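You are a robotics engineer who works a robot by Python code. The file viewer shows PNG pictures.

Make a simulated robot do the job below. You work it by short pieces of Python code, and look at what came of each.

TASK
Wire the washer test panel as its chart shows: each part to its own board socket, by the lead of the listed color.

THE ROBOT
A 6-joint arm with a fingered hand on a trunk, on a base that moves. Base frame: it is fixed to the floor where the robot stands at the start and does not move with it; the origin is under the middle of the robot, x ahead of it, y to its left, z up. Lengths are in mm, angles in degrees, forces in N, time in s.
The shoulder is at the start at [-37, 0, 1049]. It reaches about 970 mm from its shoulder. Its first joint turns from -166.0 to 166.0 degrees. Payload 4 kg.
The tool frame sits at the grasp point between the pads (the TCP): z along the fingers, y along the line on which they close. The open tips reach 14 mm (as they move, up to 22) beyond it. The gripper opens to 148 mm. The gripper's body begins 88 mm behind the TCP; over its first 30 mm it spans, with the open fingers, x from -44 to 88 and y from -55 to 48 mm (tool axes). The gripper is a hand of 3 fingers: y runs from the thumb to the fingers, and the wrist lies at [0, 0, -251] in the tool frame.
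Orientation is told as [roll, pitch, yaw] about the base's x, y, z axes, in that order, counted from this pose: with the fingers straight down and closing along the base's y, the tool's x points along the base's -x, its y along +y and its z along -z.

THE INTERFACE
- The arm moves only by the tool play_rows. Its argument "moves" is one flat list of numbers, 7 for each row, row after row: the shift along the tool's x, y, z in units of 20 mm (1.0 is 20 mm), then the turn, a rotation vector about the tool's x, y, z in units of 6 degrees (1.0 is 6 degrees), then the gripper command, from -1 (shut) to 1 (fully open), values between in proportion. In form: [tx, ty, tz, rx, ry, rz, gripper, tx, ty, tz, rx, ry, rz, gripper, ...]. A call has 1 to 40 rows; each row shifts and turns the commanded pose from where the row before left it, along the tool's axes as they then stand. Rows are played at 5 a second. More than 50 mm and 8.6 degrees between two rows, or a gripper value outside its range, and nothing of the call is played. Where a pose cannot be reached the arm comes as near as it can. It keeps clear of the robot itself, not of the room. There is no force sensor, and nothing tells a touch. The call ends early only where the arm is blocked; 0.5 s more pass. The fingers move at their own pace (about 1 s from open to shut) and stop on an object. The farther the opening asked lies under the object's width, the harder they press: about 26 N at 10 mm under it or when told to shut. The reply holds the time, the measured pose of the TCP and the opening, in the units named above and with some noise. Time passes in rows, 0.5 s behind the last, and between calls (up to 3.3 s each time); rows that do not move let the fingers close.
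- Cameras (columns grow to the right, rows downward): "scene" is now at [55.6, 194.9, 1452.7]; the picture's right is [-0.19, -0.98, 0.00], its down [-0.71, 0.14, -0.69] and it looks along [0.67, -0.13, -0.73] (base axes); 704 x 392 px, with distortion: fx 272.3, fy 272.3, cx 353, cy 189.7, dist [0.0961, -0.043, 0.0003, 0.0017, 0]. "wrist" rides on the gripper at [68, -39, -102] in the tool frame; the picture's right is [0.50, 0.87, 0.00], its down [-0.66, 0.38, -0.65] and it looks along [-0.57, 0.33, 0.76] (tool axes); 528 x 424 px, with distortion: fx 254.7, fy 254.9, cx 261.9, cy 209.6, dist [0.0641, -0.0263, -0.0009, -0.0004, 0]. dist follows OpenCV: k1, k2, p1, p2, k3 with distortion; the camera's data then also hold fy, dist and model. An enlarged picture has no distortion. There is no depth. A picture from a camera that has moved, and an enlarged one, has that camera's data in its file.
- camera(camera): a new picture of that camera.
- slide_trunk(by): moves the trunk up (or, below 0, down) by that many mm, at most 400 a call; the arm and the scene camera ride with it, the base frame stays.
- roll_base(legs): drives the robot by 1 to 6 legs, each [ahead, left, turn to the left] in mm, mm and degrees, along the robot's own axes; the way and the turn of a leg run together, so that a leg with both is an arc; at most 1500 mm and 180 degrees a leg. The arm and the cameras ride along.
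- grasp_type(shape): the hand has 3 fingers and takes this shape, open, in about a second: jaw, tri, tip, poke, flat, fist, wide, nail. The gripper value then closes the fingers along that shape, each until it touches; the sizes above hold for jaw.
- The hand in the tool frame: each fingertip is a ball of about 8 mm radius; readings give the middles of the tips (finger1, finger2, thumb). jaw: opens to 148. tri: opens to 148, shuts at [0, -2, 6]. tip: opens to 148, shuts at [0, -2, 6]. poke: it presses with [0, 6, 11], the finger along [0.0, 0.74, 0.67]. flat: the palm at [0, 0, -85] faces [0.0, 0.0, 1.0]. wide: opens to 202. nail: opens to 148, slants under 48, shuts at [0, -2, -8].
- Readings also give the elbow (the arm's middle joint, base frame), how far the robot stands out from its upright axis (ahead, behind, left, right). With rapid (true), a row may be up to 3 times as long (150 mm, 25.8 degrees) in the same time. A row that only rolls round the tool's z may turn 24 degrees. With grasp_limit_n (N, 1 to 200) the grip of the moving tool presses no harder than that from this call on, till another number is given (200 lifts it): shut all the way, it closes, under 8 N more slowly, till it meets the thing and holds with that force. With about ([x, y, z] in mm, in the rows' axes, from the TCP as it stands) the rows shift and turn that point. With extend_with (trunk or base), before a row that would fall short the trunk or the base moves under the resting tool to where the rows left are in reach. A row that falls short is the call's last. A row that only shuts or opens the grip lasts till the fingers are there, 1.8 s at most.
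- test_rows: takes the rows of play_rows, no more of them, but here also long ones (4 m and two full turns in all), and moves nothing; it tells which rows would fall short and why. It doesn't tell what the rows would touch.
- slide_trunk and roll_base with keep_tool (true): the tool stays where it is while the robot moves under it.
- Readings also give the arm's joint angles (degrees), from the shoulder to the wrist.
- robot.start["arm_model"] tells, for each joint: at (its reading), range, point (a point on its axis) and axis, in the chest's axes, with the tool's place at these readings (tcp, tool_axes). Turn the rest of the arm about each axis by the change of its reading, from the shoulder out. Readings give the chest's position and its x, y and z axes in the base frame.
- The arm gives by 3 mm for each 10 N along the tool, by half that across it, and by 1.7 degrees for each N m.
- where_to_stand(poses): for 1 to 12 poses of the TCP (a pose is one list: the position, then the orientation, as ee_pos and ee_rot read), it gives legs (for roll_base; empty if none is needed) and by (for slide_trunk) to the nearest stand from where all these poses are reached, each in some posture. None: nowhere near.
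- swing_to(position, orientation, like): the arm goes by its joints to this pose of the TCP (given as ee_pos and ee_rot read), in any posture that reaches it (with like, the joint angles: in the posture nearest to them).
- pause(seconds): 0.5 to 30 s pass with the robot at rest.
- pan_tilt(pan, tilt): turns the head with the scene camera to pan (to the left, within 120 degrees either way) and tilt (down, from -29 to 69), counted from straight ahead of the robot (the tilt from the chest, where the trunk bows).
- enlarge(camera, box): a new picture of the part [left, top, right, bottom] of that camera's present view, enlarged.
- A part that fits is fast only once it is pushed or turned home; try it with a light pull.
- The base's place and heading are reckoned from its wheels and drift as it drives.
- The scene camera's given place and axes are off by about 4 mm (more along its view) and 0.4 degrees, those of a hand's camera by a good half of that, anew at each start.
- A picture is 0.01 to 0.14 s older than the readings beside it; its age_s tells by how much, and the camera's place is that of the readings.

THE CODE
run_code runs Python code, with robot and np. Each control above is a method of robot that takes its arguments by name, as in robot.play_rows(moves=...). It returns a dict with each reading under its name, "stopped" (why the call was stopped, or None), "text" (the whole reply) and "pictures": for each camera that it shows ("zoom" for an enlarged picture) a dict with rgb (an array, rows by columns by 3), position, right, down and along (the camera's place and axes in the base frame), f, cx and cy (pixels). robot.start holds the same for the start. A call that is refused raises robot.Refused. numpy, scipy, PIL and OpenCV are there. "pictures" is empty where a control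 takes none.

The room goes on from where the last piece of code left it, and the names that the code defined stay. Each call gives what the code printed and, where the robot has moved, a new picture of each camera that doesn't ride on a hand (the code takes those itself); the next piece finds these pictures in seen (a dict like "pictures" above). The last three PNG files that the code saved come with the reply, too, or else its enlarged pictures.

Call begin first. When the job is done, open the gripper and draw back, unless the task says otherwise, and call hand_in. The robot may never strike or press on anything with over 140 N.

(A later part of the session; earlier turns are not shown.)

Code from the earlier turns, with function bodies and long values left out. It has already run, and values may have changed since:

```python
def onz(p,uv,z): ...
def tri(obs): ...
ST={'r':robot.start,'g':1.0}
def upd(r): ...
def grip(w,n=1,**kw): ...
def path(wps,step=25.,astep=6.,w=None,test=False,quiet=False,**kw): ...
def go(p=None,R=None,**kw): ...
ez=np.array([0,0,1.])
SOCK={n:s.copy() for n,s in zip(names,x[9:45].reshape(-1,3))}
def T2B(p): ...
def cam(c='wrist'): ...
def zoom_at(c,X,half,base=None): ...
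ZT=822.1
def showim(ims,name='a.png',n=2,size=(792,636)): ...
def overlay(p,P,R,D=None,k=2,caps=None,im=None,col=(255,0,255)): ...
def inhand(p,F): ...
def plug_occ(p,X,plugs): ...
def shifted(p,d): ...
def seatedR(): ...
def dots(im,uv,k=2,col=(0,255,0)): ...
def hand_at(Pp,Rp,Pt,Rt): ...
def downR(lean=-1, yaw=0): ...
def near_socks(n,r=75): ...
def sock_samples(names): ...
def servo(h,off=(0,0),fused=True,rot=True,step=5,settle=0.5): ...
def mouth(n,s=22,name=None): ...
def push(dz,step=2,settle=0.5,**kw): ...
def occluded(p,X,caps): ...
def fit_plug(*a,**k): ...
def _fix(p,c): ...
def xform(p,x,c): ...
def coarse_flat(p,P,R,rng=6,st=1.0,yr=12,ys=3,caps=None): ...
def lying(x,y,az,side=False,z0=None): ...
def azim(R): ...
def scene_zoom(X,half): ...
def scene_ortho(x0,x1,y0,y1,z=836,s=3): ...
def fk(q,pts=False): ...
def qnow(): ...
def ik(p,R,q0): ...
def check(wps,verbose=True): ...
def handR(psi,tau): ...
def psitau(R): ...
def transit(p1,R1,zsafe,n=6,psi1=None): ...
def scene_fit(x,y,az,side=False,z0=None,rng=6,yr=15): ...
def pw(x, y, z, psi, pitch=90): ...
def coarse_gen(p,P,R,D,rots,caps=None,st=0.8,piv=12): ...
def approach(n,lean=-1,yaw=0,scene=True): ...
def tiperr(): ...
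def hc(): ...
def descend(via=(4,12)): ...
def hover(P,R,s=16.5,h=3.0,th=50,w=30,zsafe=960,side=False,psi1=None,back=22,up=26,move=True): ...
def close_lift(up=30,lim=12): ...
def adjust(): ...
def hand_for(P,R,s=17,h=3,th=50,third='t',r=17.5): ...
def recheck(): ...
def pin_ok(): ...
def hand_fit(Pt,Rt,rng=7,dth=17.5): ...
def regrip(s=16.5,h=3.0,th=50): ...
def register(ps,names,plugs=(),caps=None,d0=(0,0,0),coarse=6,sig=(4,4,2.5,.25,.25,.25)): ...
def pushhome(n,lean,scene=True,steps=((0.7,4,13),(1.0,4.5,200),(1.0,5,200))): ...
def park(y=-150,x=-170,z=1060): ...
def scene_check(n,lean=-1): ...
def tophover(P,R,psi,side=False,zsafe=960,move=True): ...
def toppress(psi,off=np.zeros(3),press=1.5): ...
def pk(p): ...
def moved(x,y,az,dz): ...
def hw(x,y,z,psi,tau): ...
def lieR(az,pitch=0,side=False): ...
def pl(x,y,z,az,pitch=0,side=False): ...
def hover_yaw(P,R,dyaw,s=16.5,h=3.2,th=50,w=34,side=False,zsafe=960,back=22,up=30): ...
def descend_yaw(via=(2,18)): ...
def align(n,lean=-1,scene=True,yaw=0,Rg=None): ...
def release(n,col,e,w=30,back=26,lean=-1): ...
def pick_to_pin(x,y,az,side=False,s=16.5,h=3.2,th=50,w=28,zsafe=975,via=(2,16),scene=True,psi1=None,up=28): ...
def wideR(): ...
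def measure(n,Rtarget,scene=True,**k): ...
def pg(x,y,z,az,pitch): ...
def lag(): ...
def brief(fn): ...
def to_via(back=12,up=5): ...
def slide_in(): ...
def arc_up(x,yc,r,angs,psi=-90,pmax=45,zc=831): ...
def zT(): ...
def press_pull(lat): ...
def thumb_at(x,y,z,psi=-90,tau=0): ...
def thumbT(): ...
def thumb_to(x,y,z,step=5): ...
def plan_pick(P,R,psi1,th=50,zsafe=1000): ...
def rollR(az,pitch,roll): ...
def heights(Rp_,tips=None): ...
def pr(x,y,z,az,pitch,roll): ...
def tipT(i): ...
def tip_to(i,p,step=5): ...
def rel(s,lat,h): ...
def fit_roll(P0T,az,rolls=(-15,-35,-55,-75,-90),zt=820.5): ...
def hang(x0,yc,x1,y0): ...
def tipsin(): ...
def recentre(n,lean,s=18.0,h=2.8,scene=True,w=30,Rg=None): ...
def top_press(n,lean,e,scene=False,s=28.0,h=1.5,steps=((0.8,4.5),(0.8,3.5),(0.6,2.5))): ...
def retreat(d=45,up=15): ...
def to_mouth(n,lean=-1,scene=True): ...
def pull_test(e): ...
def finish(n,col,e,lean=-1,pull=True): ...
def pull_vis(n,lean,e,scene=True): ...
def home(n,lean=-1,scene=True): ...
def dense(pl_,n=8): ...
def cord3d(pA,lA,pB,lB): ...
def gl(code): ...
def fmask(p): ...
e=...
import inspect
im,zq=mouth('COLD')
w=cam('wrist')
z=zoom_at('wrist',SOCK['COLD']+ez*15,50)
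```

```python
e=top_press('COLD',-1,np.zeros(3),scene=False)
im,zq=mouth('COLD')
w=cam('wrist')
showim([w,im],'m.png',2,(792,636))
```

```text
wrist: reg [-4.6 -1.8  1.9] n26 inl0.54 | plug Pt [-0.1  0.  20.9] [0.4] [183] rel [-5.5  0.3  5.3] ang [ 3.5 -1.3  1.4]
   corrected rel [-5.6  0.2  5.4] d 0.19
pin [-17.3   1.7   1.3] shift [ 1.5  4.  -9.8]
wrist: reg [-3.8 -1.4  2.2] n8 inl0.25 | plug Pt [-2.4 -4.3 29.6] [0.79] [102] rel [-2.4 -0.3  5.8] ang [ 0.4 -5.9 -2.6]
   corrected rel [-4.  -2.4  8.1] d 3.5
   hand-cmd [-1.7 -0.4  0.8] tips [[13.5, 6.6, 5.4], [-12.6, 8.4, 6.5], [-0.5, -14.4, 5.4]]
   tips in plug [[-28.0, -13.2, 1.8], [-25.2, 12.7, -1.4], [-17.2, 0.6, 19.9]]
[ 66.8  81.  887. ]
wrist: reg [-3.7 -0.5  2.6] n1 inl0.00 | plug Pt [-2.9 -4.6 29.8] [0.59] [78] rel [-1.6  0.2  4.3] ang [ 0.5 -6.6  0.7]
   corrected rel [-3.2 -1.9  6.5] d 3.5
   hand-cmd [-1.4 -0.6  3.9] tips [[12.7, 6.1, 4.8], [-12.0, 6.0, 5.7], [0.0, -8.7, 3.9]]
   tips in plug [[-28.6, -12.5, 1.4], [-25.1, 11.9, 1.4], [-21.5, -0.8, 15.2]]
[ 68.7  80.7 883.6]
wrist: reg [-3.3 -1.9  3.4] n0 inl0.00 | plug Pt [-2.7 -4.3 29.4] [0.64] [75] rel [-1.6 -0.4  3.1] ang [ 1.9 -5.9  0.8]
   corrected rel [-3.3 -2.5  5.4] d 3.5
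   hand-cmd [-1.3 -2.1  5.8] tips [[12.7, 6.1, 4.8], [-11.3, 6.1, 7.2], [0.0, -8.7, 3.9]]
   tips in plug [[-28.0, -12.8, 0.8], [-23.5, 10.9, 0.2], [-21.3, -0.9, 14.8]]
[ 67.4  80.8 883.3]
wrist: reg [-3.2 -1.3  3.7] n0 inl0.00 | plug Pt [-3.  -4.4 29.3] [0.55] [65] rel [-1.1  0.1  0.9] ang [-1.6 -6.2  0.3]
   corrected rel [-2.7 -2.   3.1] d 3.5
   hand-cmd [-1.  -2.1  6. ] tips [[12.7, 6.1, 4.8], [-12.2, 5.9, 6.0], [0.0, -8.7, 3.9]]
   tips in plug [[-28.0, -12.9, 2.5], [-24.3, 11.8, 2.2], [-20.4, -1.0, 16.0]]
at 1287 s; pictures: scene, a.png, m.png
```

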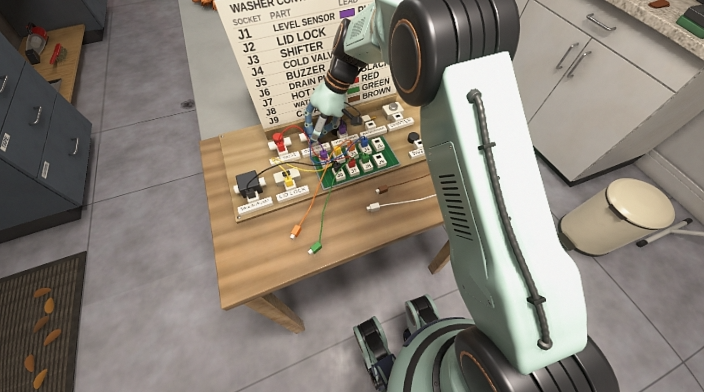

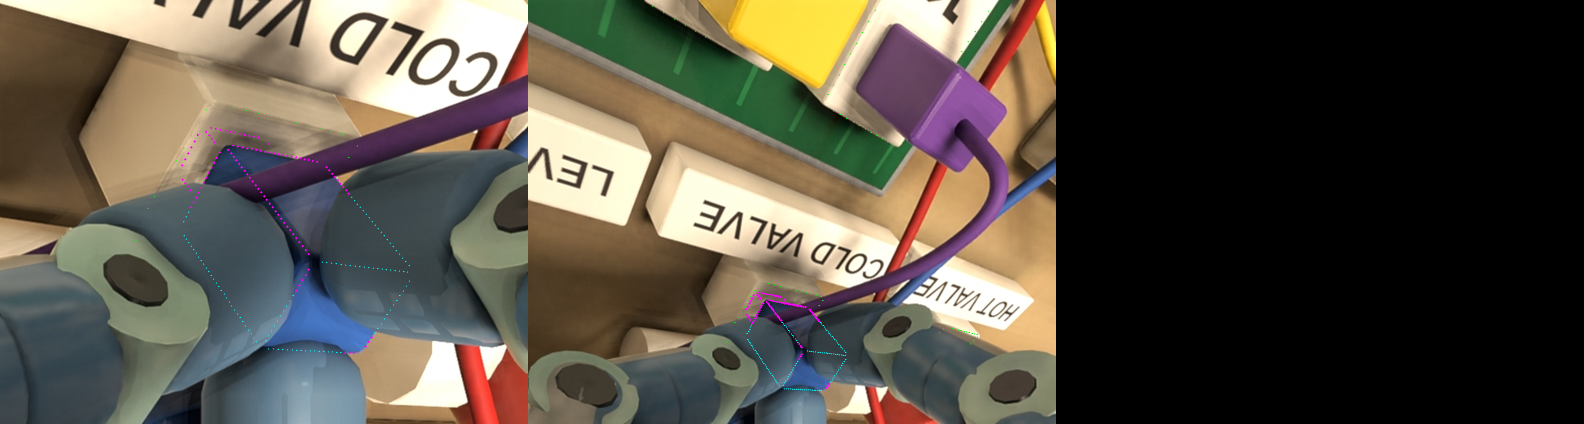

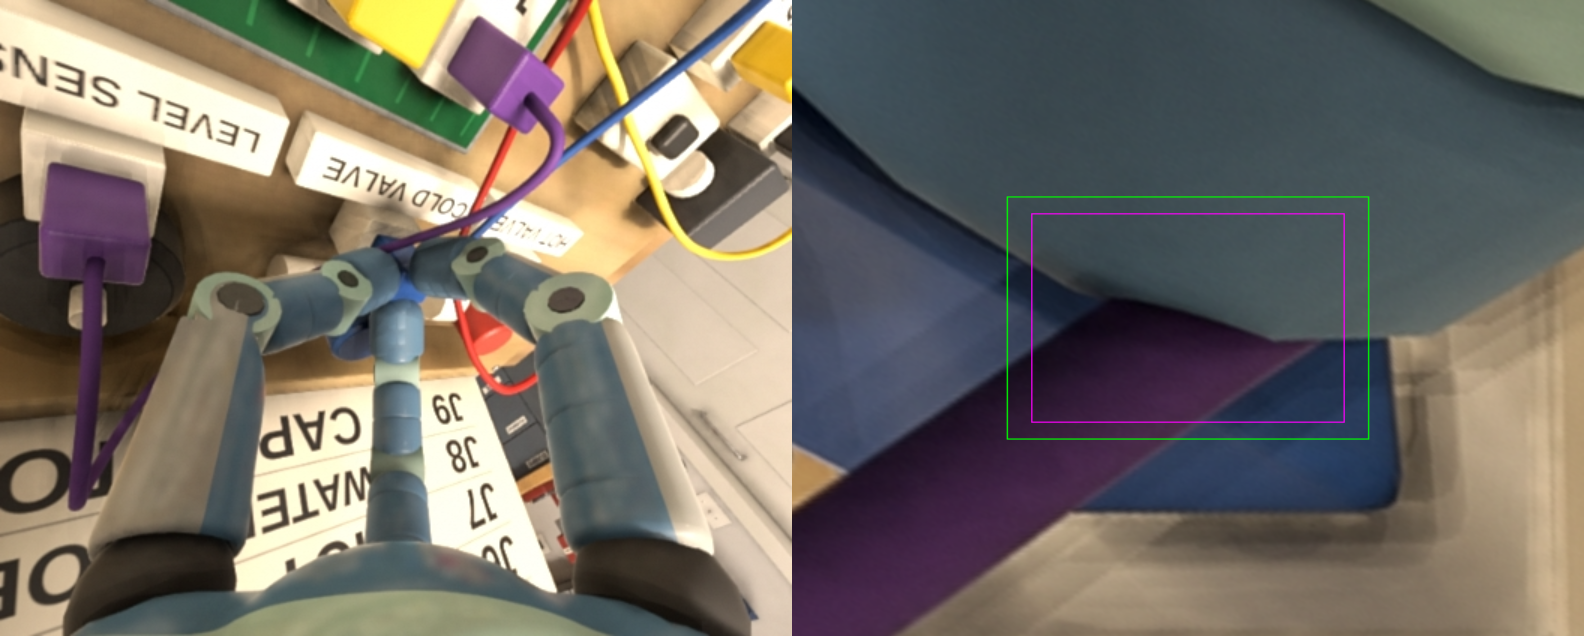

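```python
ims=release('COLD','blue',e)
w1=cam('wrist')
retreat(40,20)
w2=cam('wrist')
showim([ims[0],w1,w2],'m.png',3,(528,424))
```

```text
at 1293 s; pictures: scene, m.png
```

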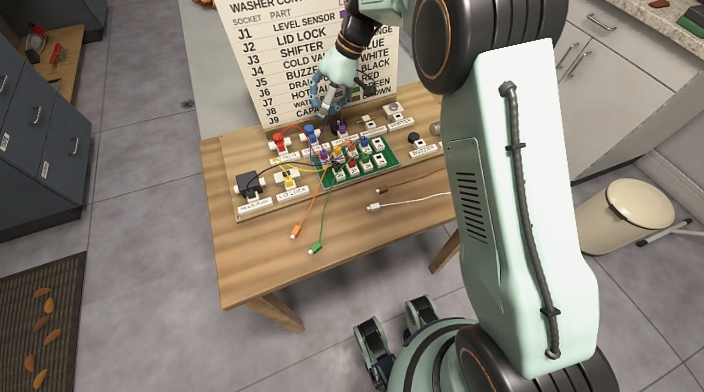

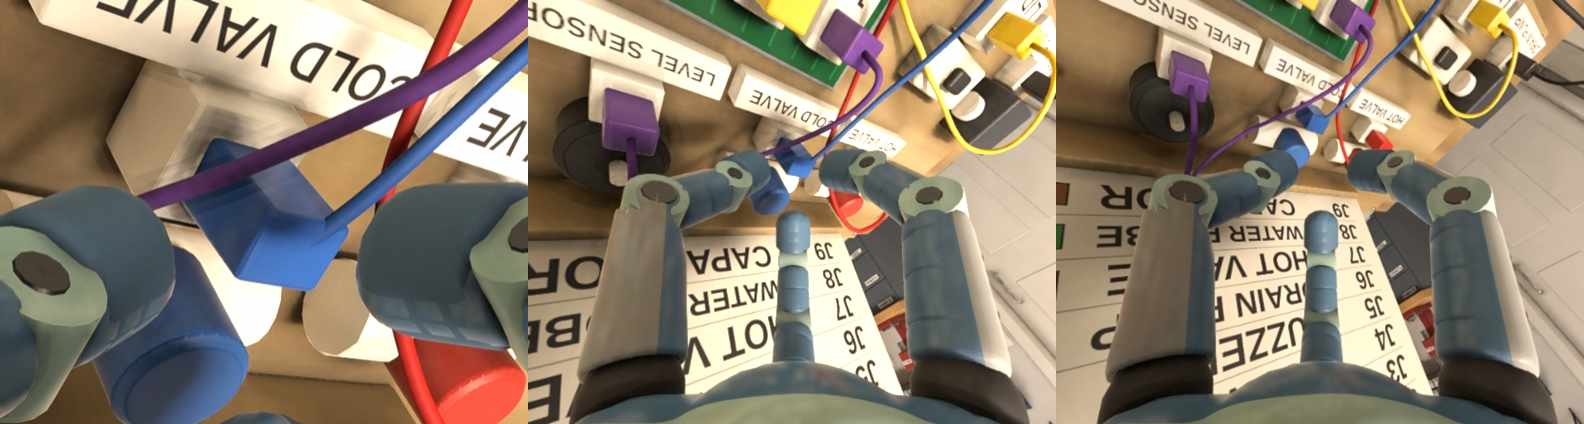

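```python
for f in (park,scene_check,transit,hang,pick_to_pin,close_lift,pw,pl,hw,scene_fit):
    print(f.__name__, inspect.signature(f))
park(y=-200,x=-150)
r_=scene_check('COLD',-1)
print(type(r_))
```

```text
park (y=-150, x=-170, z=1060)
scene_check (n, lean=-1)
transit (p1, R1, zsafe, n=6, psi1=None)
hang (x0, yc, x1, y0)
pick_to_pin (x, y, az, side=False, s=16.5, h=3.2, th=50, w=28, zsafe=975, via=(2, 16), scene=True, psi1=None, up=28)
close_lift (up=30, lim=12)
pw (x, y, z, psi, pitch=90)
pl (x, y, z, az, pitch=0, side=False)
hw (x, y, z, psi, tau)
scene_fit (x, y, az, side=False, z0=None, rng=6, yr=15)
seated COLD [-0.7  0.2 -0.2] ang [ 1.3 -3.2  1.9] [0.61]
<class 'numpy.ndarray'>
at 1296 s; pictures: scene, 2629_zoom.png
```

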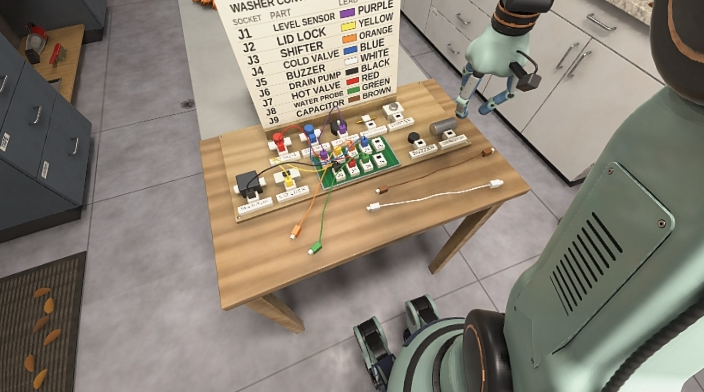

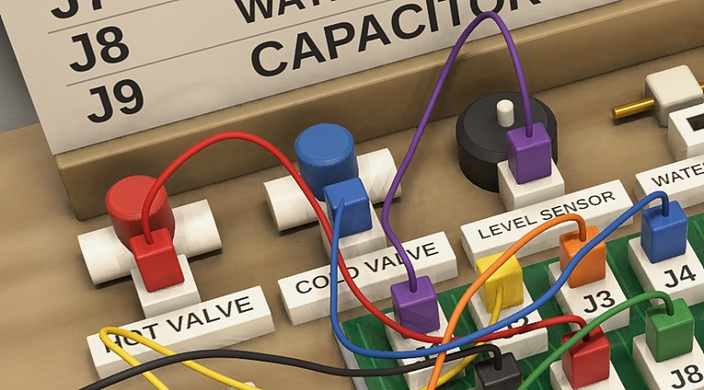

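```python
o=scene_ortho(-290,150,-400,330,ZT+5,2)
from PIL import Image
Image.fromarray(o).save('o.png')
ims=[]
for nm,(x,y,az) in dict(bi=(-139,-24,90),bo=(-133,-370,-90),wi=(-180,20,87),wo=(-231,-321,-93)).items():
    P,R,im=scene_fit(x,y,az)
    ims.append(im)
showim(ims,'m.png',4,(396,300))
print(o.shape)
```

```text
scene fit [-138.1  -23.4  830.6] 92.4 [0.75]
scene fit [-133.1 -367.1  830.7] -88.9 [0.68]
scene fit [-177.2   18.7  830.6] 84.0 [0.78]
scene fit [-231.2 -321.   830.6] -99.2 [0.59]
(880, 1460, 3)
at 1296 s; pictures: o.png, m.png
```

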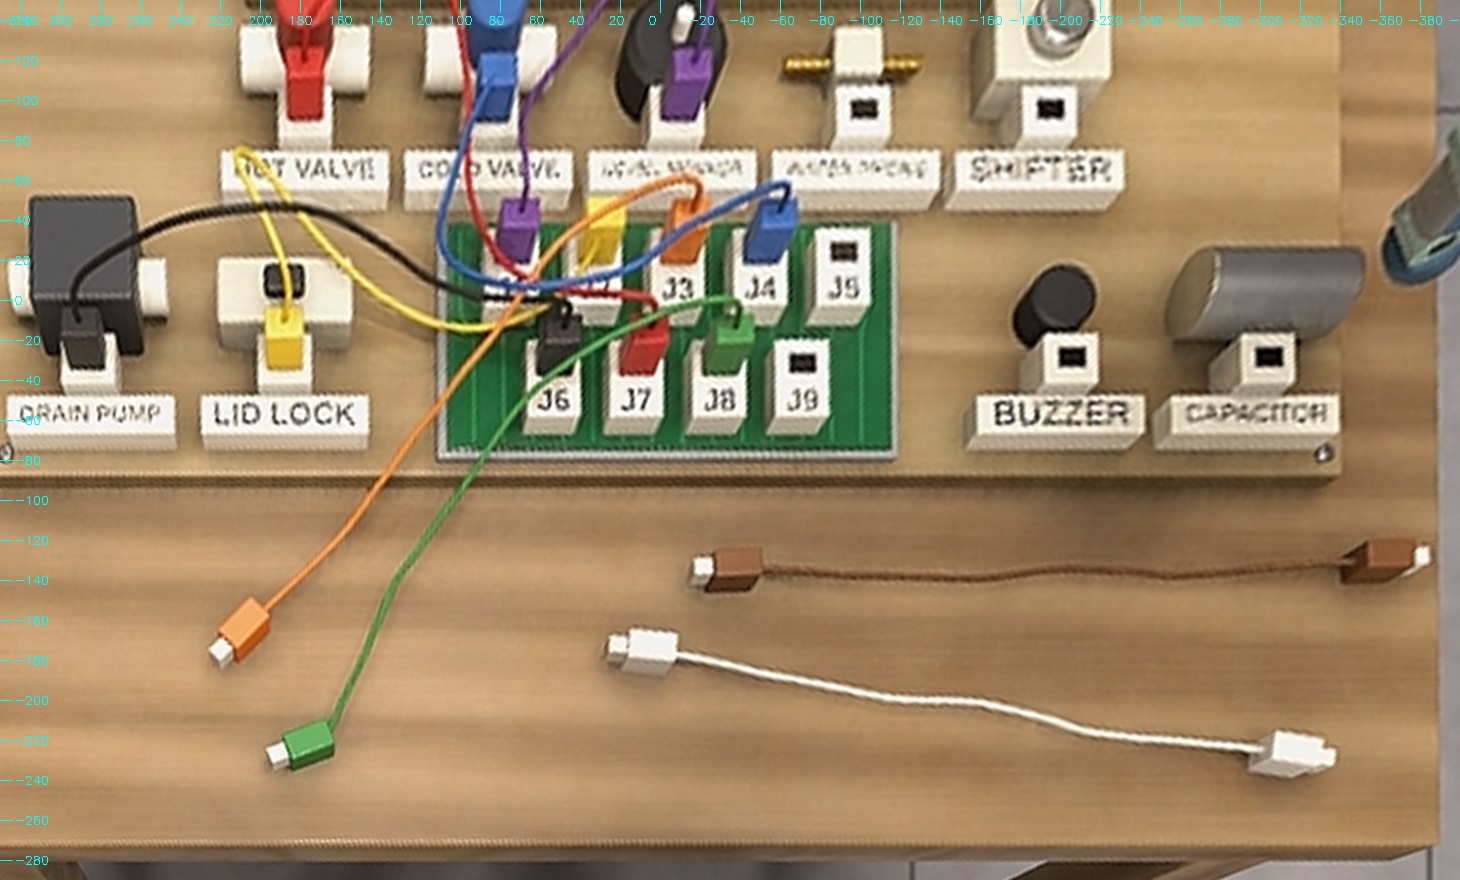

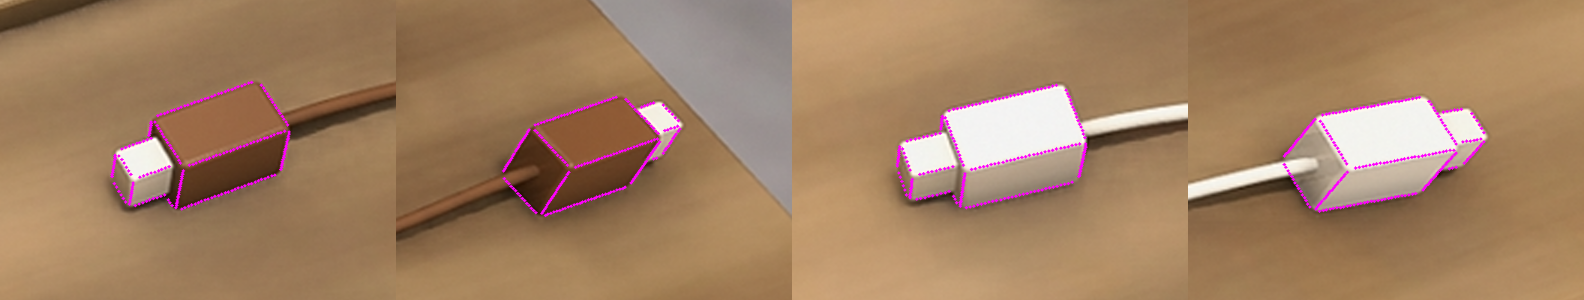

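```python
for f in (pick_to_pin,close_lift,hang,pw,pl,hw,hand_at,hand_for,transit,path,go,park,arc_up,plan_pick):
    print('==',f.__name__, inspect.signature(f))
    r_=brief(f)
```

```text
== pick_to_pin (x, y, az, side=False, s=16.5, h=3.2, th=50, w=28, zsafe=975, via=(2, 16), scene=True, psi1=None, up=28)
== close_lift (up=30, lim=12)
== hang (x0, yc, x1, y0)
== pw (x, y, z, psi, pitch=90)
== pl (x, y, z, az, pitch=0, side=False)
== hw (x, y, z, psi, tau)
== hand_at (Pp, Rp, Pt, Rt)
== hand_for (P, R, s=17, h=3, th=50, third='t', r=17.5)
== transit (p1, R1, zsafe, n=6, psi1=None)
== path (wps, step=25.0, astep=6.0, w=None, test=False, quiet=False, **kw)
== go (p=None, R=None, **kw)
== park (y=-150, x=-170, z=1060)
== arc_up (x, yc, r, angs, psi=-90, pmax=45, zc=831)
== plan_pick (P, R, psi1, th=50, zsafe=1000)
at 1296 s; pictures: none, as the robot has not moved
```

```python
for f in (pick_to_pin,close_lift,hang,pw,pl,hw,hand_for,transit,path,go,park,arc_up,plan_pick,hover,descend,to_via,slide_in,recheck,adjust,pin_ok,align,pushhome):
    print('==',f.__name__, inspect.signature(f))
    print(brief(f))
```

```text
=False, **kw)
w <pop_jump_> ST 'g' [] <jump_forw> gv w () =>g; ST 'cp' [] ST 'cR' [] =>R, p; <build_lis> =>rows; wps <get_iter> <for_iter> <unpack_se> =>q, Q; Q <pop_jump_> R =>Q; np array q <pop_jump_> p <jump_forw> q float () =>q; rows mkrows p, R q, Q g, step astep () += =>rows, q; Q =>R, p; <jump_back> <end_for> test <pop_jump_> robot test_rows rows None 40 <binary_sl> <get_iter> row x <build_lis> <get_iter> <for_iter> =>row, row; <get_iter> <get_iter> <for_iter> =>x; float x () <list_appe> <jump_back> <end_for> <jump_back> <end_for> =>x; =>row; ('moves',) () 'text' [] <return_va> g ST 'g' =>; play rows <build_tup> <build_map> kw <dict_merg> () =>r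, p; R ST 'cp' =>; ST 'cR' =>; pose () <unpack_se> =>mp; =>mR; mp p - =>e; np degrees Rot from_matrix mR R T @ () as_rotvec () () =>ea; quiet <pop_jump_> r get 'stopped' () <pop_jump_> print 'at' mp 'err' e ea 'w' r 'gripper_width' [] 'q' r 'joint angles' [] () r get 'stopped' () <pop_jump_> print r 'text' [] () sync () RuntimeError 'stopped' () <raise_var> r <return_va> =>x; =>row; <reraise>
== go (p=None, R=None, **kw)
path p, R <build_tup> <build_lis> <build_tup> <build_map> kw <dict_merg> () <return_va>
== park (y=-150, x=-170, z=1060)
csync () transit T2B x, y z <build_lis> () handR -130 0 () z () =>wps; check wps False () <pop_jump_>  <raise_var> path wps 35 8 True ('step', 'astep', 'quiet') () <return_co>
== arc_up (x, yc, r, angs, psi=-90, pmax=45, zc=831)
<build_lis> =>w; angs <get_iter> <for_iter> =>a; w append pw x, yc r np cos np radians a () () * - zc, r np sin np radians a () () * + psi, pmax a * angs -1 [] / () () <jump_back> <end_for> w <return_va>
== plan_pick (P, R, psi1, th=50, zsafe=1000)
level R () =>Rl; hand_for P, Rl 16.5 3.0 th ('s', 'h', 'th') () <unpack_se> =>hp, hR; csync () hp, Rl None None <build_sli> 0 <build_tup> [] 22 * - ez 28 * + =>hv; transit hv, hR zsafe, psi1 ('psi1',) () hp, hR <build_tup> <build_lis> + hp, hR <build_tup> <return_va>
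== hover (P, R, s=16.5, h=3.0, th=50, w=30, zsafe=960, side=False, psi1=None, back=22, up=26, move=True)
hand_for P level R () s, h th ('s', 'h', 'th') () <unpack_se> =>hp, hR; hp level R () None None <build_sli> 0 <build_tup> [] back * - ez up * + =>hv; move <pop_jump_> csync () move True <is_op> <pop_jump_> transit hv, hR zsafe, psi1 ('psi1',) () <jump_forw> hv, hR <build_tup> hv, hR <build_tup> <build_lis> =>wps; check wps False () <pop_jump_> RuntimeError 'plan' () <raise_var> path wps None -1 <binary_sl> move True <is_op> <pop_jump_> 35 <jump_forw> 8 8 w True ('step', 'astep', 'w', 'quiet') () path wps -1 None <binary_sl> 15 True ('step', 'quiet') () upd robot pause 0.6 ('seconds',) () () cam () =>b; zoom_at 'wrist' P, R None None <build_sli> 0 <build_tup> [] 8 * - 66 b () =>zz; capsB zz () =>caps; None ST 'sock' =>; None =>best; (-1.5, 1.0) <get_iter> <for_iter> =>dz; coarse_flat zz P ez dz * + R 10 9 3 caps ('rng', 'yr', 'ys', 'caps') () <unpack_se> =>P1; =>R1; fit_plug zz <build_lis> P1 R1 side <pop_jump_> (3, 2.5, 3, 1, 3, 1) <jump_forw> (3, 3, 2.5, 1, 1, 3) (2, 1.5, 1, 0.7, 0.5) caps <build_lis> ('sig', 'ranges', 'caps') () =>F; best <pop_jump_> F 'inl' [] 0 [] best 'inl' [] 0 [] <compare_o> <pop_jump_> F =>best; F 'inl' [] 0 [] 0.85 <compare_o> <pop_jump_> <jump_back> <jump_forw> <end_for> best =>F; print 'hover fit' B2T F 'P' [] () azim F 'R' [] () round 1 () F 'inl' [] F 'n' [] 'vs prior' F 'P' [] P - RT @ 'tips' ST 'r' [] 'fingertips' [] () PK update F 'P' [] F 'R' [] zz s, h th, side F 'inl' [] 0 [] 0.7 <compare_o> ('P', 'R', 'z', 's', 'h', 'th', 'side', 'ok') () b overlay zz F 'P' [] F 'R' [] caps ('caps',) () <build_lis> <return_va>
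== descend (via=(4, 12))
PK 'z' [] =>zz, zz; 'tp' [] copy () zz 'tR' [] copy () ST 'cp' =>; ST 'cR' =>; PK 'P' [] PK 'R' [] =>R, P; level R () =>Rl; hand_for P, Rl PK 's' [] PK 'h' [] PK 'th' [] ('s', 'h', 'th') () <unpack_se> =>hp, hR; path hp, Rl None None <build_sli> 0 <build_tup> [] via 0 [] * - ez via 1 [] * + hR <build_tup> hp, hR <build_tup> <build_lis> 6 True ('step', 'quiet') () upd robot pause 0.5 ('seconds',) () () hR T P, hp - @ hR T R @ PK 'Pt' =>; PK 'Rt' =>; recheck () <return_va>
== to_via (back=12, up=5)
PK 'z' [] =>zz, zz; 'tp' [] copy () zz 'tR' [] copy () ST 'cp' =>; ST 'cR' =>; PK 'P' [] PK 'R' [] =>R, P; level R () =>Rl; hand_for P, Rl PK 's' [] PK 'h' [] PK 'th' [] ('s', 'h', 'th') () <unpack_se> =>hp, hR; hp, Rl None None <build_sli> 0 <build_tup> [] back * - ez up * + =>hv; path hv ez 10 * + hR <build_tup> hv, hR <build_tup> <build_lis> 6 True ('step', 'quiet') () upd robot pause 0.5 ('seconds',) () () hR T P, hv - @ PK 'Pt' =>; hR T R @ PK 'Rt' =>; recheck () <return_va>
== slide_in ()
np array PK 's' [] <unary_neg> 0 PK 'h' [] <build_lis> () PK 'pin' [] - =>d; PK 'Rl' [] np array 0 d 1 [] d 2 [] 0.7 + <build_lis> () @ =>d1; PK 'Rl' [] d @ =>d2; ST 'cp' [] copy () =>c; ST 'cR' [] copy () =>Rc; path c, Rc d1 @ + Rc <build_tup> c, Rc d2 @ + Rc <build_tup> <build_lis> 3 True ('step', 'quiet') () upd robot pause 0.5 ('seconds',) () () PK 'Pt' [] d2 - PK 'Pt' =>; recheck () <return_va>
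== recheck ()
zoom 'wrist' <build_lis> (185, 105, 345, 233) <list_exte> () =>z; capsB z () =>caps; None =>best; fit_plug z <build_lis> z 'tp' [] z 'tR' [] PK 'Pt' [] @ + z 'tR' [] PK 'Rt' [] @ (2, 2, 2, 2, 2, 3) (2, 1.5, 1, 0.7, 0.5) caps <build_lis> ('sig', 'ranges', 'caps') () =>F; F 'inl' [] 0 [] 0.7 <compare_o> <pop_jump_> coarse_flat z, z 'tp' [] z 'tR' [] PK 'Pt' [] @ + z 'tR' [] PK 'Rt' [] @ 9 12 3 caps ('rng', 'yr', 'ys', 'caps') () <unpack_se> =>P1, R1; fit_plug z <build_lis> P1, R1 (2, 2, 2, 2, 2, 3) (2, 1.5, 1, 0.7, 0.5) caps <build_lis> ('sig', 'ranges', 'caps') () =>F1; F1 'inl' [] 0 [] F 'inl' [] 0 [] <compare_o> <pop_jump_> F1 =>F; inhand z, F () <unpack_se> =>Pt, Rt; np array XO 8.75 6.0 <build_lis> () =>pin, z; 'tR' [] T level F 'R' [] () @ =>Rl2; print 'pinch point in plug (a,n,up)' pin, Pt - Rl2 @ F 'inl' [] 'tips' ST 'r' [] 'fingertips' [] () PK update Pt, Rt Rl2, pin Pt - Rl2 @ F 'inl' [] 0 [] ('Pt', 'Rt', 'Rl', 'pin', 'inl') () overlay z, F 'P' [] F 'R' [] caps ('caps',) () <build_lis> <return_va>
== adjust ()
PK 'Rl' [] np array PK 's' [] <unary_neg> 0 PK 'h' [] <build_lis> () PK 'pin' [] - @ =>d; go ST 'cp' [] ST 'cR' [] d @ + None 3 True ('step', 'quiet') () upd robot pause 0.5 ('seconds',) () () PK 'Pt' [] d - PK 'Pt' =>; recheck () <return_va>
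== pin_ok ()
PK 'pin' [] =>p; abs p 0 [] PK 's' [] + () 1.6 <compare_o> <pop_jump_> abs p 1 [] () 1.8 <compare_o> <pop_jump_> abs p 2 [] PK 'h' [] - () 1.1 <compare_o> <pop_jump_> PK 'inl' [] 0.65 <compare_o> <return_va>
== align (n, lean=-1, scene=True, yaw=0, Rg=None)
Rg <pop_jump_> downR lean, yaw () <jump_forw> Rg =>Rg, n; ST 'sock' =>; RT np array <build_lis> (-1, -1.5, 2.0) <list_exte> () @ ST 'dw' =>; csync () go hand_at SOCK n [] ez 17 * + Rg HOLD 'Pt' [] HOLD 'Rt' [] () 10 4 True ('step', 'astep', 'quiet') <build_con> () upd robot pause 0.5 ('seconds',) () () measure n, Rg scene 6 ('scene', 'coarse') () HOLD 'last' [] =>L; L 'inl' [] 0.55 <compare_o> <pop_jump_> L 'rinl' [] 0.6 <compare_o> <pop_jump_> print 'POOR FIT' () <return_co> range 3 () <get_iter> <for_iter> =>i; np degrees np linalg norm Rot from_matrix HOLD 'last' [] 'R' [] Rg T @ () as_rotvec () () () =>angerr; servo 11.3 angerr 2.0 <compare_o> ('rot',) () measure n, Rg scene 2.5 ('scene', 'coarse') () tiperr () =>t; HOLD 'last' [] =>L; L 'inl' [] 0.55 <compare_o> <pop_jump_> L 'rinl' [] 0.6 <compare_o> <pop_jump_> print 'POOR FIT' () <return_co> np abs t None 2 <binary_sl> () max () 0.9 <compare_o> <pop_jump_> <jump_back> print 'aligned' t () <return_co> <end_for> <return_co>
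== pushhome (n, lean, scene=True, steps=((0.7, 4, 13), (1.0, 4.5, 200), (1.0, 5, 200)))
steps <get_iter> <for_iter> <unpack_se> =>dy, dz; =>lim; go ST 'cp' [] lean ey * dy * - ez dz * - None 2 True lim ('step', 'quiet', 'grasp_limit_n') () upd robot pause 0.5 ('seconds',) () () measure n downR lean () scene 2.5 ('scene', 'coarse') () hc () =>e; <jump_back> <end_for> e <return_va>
at 1296 s; pictures: none, as the robot has not moved
```

```python
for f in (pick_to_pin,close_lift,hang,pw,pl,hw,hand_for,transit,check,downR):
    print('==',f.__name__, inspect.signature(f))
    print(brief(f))
```

```text
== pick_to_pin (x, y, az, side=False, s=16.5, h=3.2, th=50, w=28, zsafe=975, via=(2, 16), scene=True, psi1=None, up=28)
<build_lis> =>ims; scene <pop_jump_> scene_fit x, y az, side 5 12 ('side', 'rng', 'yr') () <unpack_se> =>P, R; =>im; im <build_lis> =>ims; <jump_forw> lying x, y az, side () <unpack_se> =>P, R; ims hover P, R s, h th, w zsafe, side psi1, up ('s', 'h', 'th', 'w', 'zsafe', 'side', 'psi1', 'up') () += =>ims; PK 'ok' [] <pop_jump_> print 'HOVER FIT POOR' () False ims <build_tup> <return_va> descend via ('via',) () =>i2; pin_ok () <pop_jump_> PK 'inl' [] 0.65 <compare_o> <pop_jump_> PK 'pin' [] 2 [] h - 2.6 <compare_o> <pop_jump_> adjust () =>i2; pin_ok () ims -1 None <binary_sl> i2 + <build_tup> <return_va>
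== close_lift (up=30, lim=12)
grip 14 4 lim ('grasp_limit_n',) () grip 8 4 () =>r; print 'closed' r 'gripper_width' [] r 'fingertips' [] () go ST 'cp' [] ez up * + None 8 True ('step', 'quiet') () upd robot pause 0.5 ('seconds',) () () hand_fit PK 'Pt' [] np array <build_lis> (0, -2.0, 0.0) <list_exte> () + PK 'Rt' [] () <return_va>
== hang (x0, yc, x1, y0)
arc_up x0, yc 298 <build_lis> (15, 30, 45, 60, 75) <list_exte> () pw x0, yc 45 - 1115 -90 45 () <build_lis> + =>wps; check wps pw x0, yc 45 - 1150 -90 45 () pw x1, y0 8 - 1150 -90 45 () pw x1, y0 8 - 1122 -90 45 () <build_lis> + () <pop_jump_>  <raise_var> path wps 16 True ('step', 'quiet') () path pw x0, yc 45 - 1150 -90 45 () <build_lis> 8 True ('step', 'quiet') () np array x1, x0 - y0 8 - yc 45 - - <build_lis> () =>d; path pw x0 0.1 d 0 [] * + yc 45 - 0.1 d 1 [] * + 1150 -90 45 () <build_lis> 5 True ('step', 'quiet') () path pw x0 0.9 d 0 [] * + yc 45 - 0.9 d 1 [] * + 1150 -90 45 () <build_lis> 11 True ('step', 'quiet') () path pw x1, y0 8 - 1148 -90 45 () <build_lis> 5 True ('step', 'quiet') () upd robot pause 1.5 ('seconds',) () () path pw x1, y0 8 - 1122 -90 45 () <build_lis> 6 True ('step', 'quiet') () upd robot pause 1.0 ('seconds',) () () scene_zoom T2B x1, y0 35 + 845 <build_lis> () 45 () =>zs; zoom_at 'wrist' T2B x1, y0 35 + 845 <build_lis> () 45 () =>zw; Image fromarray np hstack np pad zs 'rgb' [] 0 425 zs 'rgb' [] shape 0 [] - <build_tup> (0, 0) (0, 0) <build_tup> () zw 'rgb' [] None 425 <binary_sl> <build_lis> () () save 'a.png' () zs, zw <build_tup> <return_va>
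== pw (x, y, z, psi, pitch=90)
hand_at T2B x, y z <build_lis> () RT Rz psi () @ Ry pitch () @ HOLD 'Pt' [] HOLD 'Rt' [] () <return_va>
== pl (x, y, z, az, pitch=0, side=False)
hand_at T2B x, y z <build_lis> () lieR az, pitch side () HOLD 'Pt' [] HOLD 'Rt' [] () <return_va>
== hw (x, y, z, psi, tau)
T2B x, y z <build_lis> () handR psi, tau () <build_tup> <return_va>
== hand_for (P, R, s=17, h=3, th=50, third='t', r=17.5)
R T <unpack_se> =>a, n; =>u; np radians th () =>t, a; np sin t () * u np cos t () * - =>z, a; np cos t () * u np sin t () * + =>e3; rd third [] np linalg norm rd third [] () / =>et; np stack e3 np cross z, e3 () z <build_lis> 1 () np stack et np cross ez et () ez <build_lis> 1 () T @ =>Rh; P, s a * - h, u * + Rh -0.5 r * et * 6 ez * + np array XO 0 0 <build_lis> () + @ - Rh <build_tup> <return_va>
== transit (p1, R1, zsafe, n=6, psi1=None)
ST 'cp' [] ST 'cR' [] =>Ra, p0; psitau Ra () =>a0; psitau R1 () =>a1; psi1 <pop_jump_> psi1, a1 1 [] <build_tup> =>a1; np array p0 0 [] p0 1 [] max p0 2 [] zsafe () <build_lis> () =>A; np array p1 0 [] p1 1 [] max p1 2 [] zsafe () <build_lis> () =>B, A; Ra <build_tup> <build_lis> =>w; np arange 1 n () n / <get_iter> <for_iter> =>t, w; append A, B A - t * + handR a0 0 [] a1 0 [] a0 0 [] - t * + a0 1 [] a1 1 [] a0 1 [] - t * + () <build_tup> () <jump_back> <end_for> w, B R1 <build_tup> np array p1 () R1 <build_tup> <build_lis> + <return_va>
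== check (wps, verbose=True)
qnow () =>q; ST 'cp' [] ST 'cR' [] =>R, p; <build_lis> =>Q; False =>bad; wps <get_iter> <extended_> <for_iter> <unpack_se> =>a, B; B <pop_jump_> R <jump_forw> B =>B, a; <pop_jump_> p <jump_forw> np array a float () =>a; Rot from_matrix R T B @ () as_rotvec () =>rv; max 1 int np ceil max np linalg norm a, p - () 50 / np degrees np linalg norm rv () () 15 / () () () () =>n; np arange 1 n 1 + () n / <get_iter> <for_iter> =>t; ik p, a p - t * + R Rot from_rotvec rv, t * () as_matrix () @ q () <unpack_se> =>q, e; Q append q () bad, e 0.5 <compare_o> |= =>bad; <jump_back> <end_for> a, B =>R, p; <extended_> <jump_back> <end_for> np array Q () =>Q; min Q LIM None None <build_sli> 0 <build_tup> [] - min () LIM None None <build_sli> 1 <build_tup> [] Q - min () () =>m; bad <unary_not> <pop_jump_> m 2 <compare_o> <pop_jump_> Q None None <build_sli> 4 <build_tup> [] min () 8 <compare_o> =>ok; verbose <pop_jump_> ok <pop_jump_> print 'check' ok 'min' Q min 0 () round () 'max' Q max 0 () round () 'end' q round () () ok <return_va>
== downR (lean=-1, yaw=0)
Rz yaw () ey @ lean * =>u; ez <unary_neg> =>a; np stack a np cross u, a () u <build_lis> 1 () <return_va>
at 1296 s; pictures: none, as the robot has not moved
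```

```python
ok,ims=pick_to_pin(-133,-367,-89,s=17.5,h=2.8,th=50,w=26,zsafe=1040,via=(4,12))
print(ok); hc()
showim(ims,'m.png',3,(528,424))
```

```text
scene fit [-133.1 -367.1  830.7] -88.9 [0.68]
hover fit [-137.4 -368.1  830.8] -88.5 [0.85] [139] vs prior [-4.3 -1.   0.1] tips [[17.9, 9.8, 6.3], [-18.0, 10.4, 5.2], [0.0, -19.7, 5.9]]
pinch point in plug (a,n,up) [-19.2  -2.    5.9] [0.85] tips [[17.9, 9.8, 6.3], [-18.0, 10.4, 5.2], [0.0, -19.7, 5.9]]
False
   hand-cmd [202.9 431.   41.2] tips [[17.9, 9.8, 6.3], [-18.0, 10.4, 5.2], [0.0, -19.7, 5.9]]
at 1305 s; pictures: scene, m.png
```

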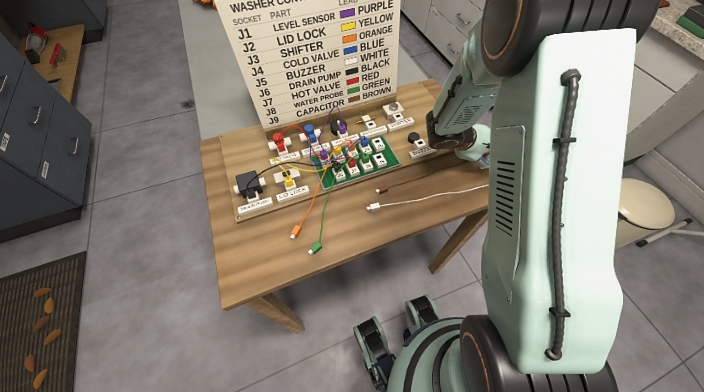

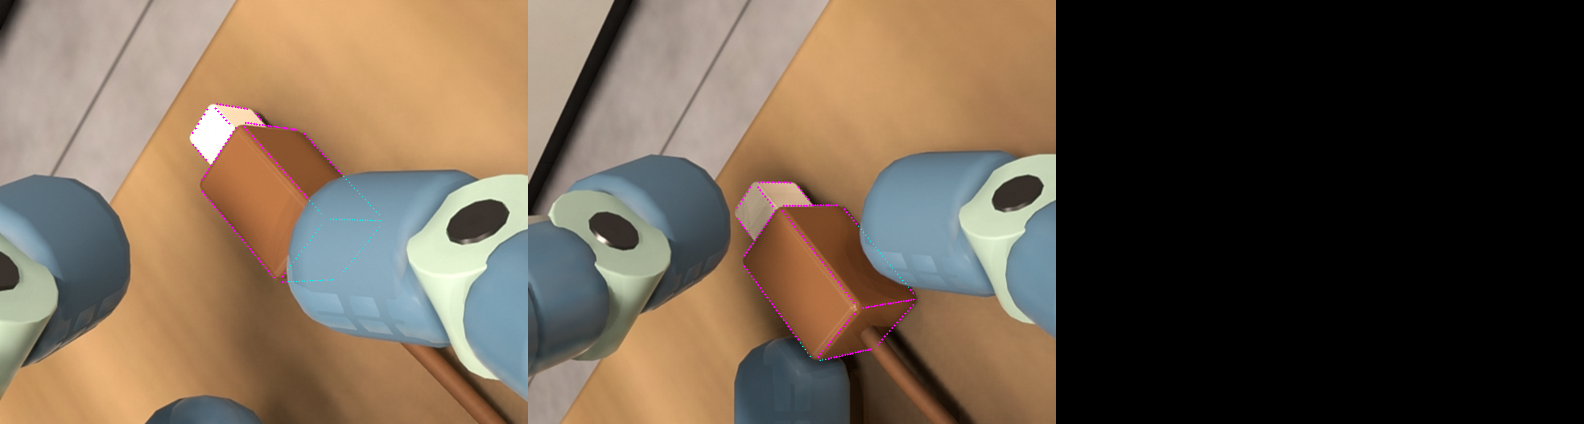

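```python
print(brief(lag)); print(brief(hc))
print(lag(), zT(), ST['r']['joint angles'], ST['r']['fingertips'])
w=cam('wrist')
z=scene_zoom(T2B([-110,-300,860]),140)
showim([w,z],'m.png',2,(792,636))
```

```text
RT T np array ST 'r' [] 'ee_pos' [] () ST 'cp' [] - @ <return_va>
HOLD 'last' [] 'z' [] 'tp' [] ST 'cp' [] - =>e; print '   hand-cmd' e RT @ 'tips' ST 'r' [] 'fingertips' [] () e <return_va>
[ 0.8 -1.8  2.2] [-138.4 -353.5  846.3] [21.5, 30.2, 0.0, 118.4, -91.3, 41.7, -29.1] [[17.9, 9.8, 6.3], [-18.0, 10.4, 5.2], [0.0, -19.7, 5.9]]
at 1305 s; pictures: m.png
```

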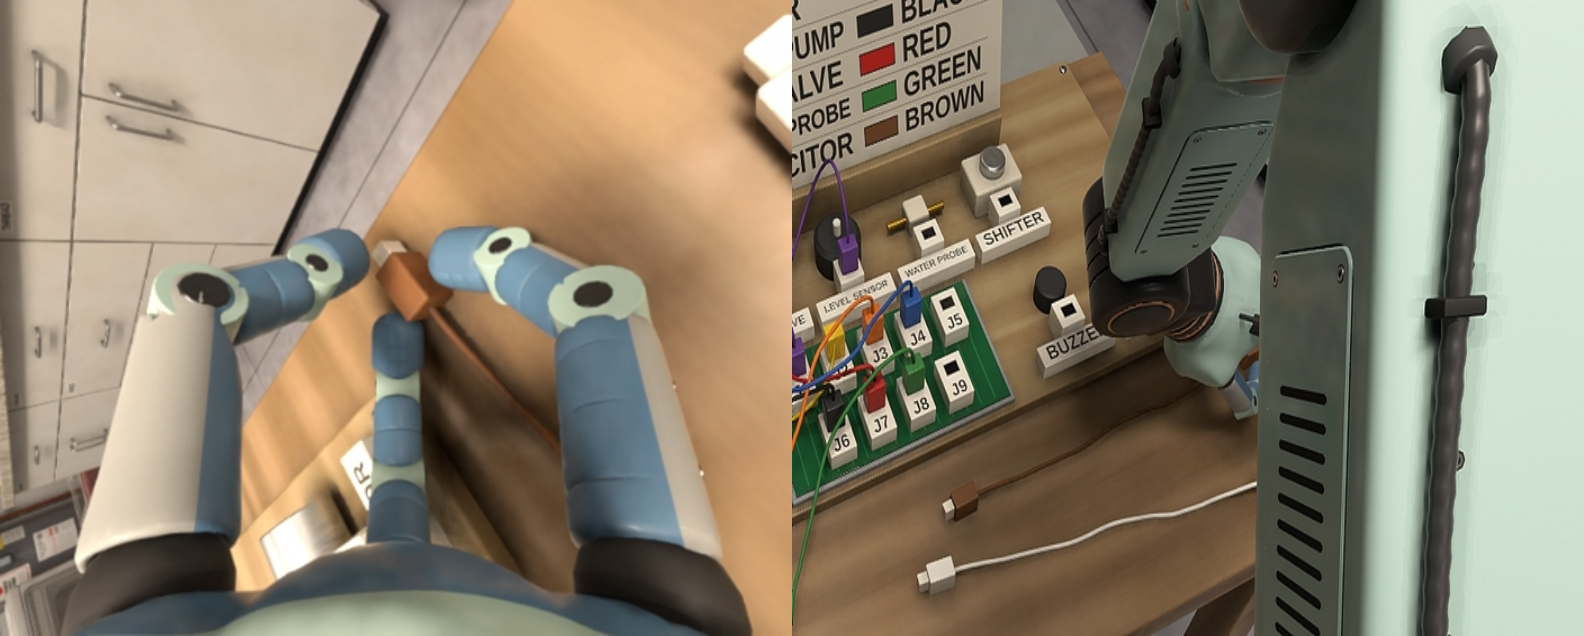

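```python
p0=zT().copy()
i2=adjust()
print(lag(), zT()-p0, ST['r']['fingertips'], pin_ok())
showim(i2,'m.png',2,(792,636))
```

```text
pinch point in plug (a,n,up) [-18.6  -0.4   2.4] [0.84] tips [[17.9, 9.8, 6.3], [-18.0, 10.4, 5.2], [0.0, -19.7, 5.9]]
[ 0.3  0.3 -0.8] [ 1.5  0.4 -6.1] [[17.9, 9.8, 6.3], [-18.0, 10.4, 5.2], [0.0, -19.7, 5.9]] True
at 1306 s; pictures: scene, m.png
```

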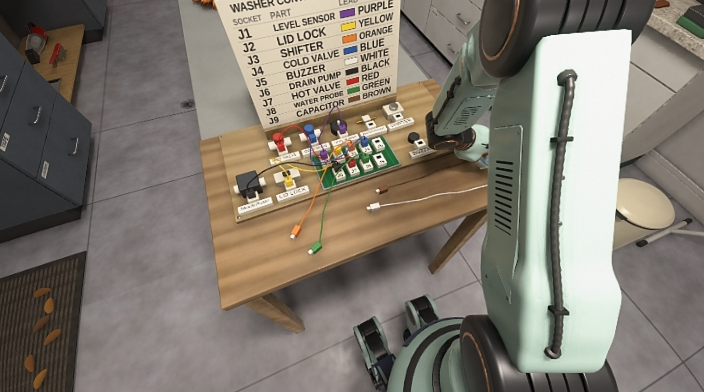

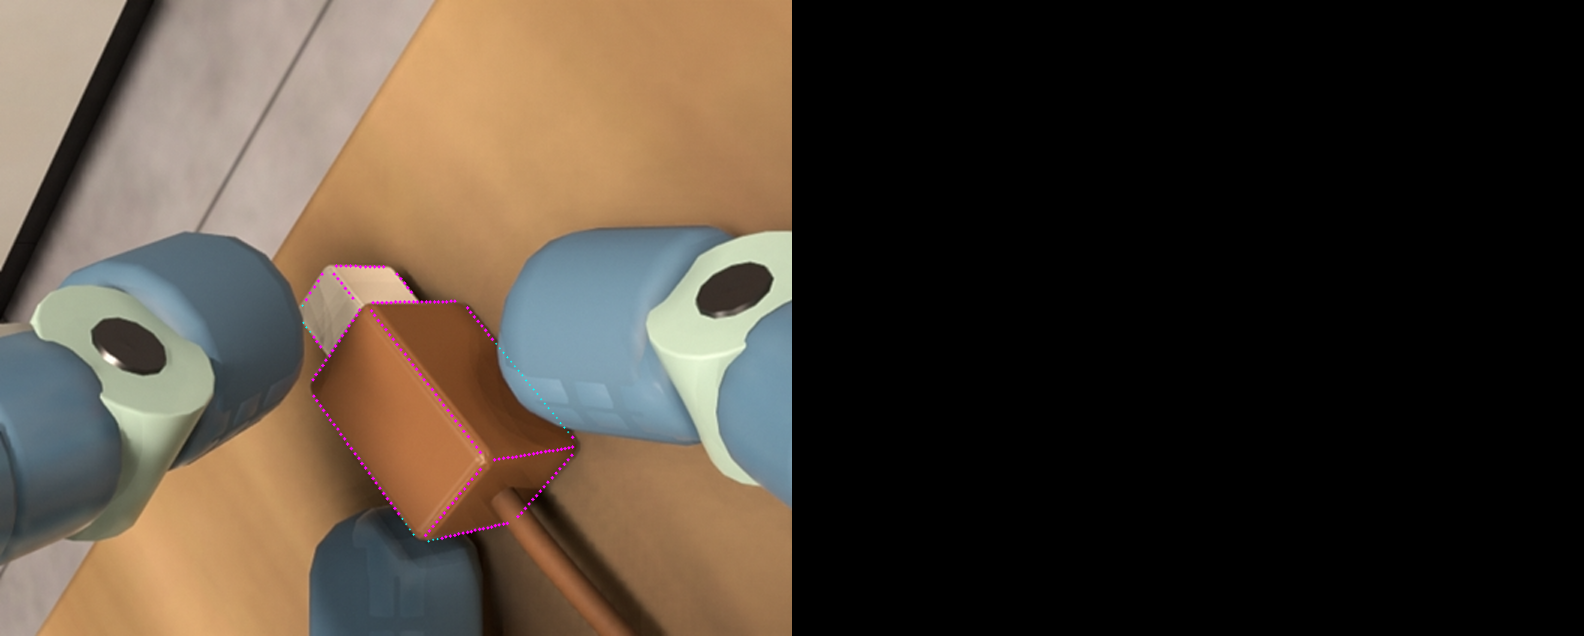

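```python
ims=close_lift(30)
print(type(ims))
showim(ims if isinstance(ims,list) else [ims],'m.png',2,(792,636))
```

```text
closed 16.2 [[11.9, 5.1, 4.0], [-12.1, 6.8, 3.8], [-0.3, -7.7, 3.4]]
in hand [-2.  -1.6 21. ] theta 55.9 a [-0.  -0.6  0.8] n [-1.  0. -0.] [0.9] [88] 
  tips in plug [[-18.0, -13.7, 3.7], [-17.8, 10.5, 3.2], [-11.2, -2.0, 15.3]]
<class 'list'>
at 1311 s; pictures: scene, m.png
```

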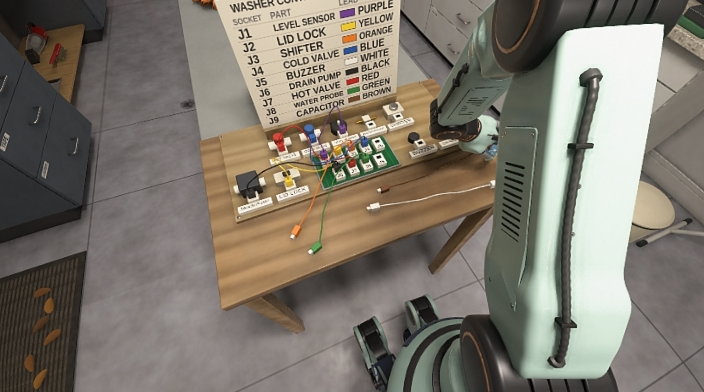

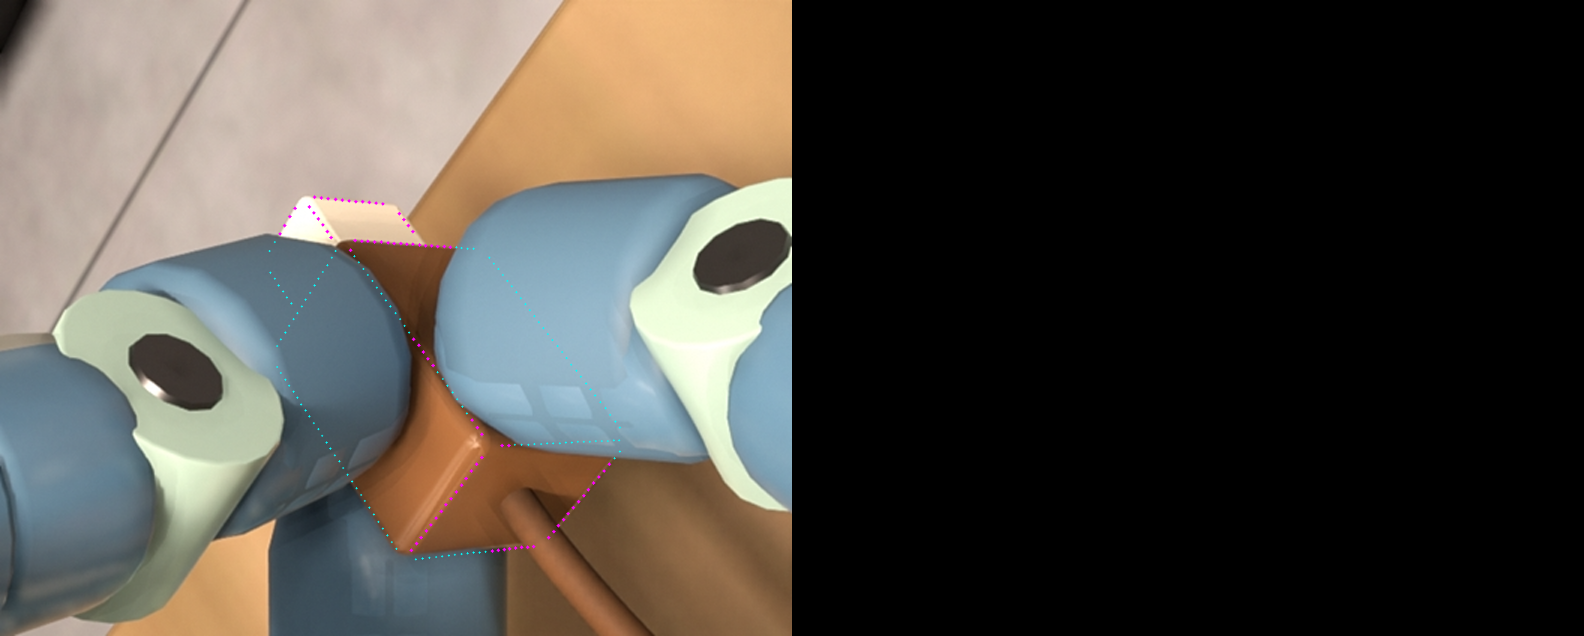

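```python
def hang2(x0,yc,x1,y0,zend=1136):
    wps=arc_up(x0,yc,298,[15,30,45,60,75])+[pw(x0,yc-45,1115,-90,45)]
    assert check(wps+[pw(x0,yc-45,1150,-90,45),pw(x1,y0-8,1150,-90,45),pw(x1,y0-8,1122,-90,45)])
    path(wps,step=16,quiet=True)
    path([pw(x0,yc-45,1155,-90,45)],step=8,quiet=True)
    d=np.array([x1-x0,y0-8-(yc-45)])
    path([pw(x0+0.1*d[0],yc-45+0.1*d[1],1155,-90,45)],step=5,quiet=True)
    path([pw(x0+0.9*d[0],yc-45+0.9*d[1],1155,-90,45)],step=10,quiet=True)
    path([pw(x1,y0-8,1152,-90,45)],step=4,quiet=True)
    upd(robot.pause(seconds=2.0))
    path([pw(x1,y0-8,zend,-90,45)],step=5,quiet=True)
    upd(robot.pause(seconds=1.0))
def lookhang(x1,y0):
    zs=scene_zoom(T2B([x1,y0+35,850]),55)
    zw=zoom_at('wrist',T2B([x1,y0+35,850]),55)
    showim([zs,zw],'m.png',2,(792,636))
    return zs,zw
hang2(-137,-47,-247,128)
zs,zw=lookhang(-247,128)
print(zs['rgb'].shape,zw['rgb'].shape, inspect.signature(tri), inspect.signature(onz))
```

```text
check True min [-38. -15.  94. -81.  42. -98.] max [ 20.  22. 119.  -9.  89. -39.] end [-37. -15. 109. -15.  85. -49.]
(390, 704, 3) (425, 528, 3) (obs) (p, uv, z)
at 1331 s; pictures: scene, m.png
```

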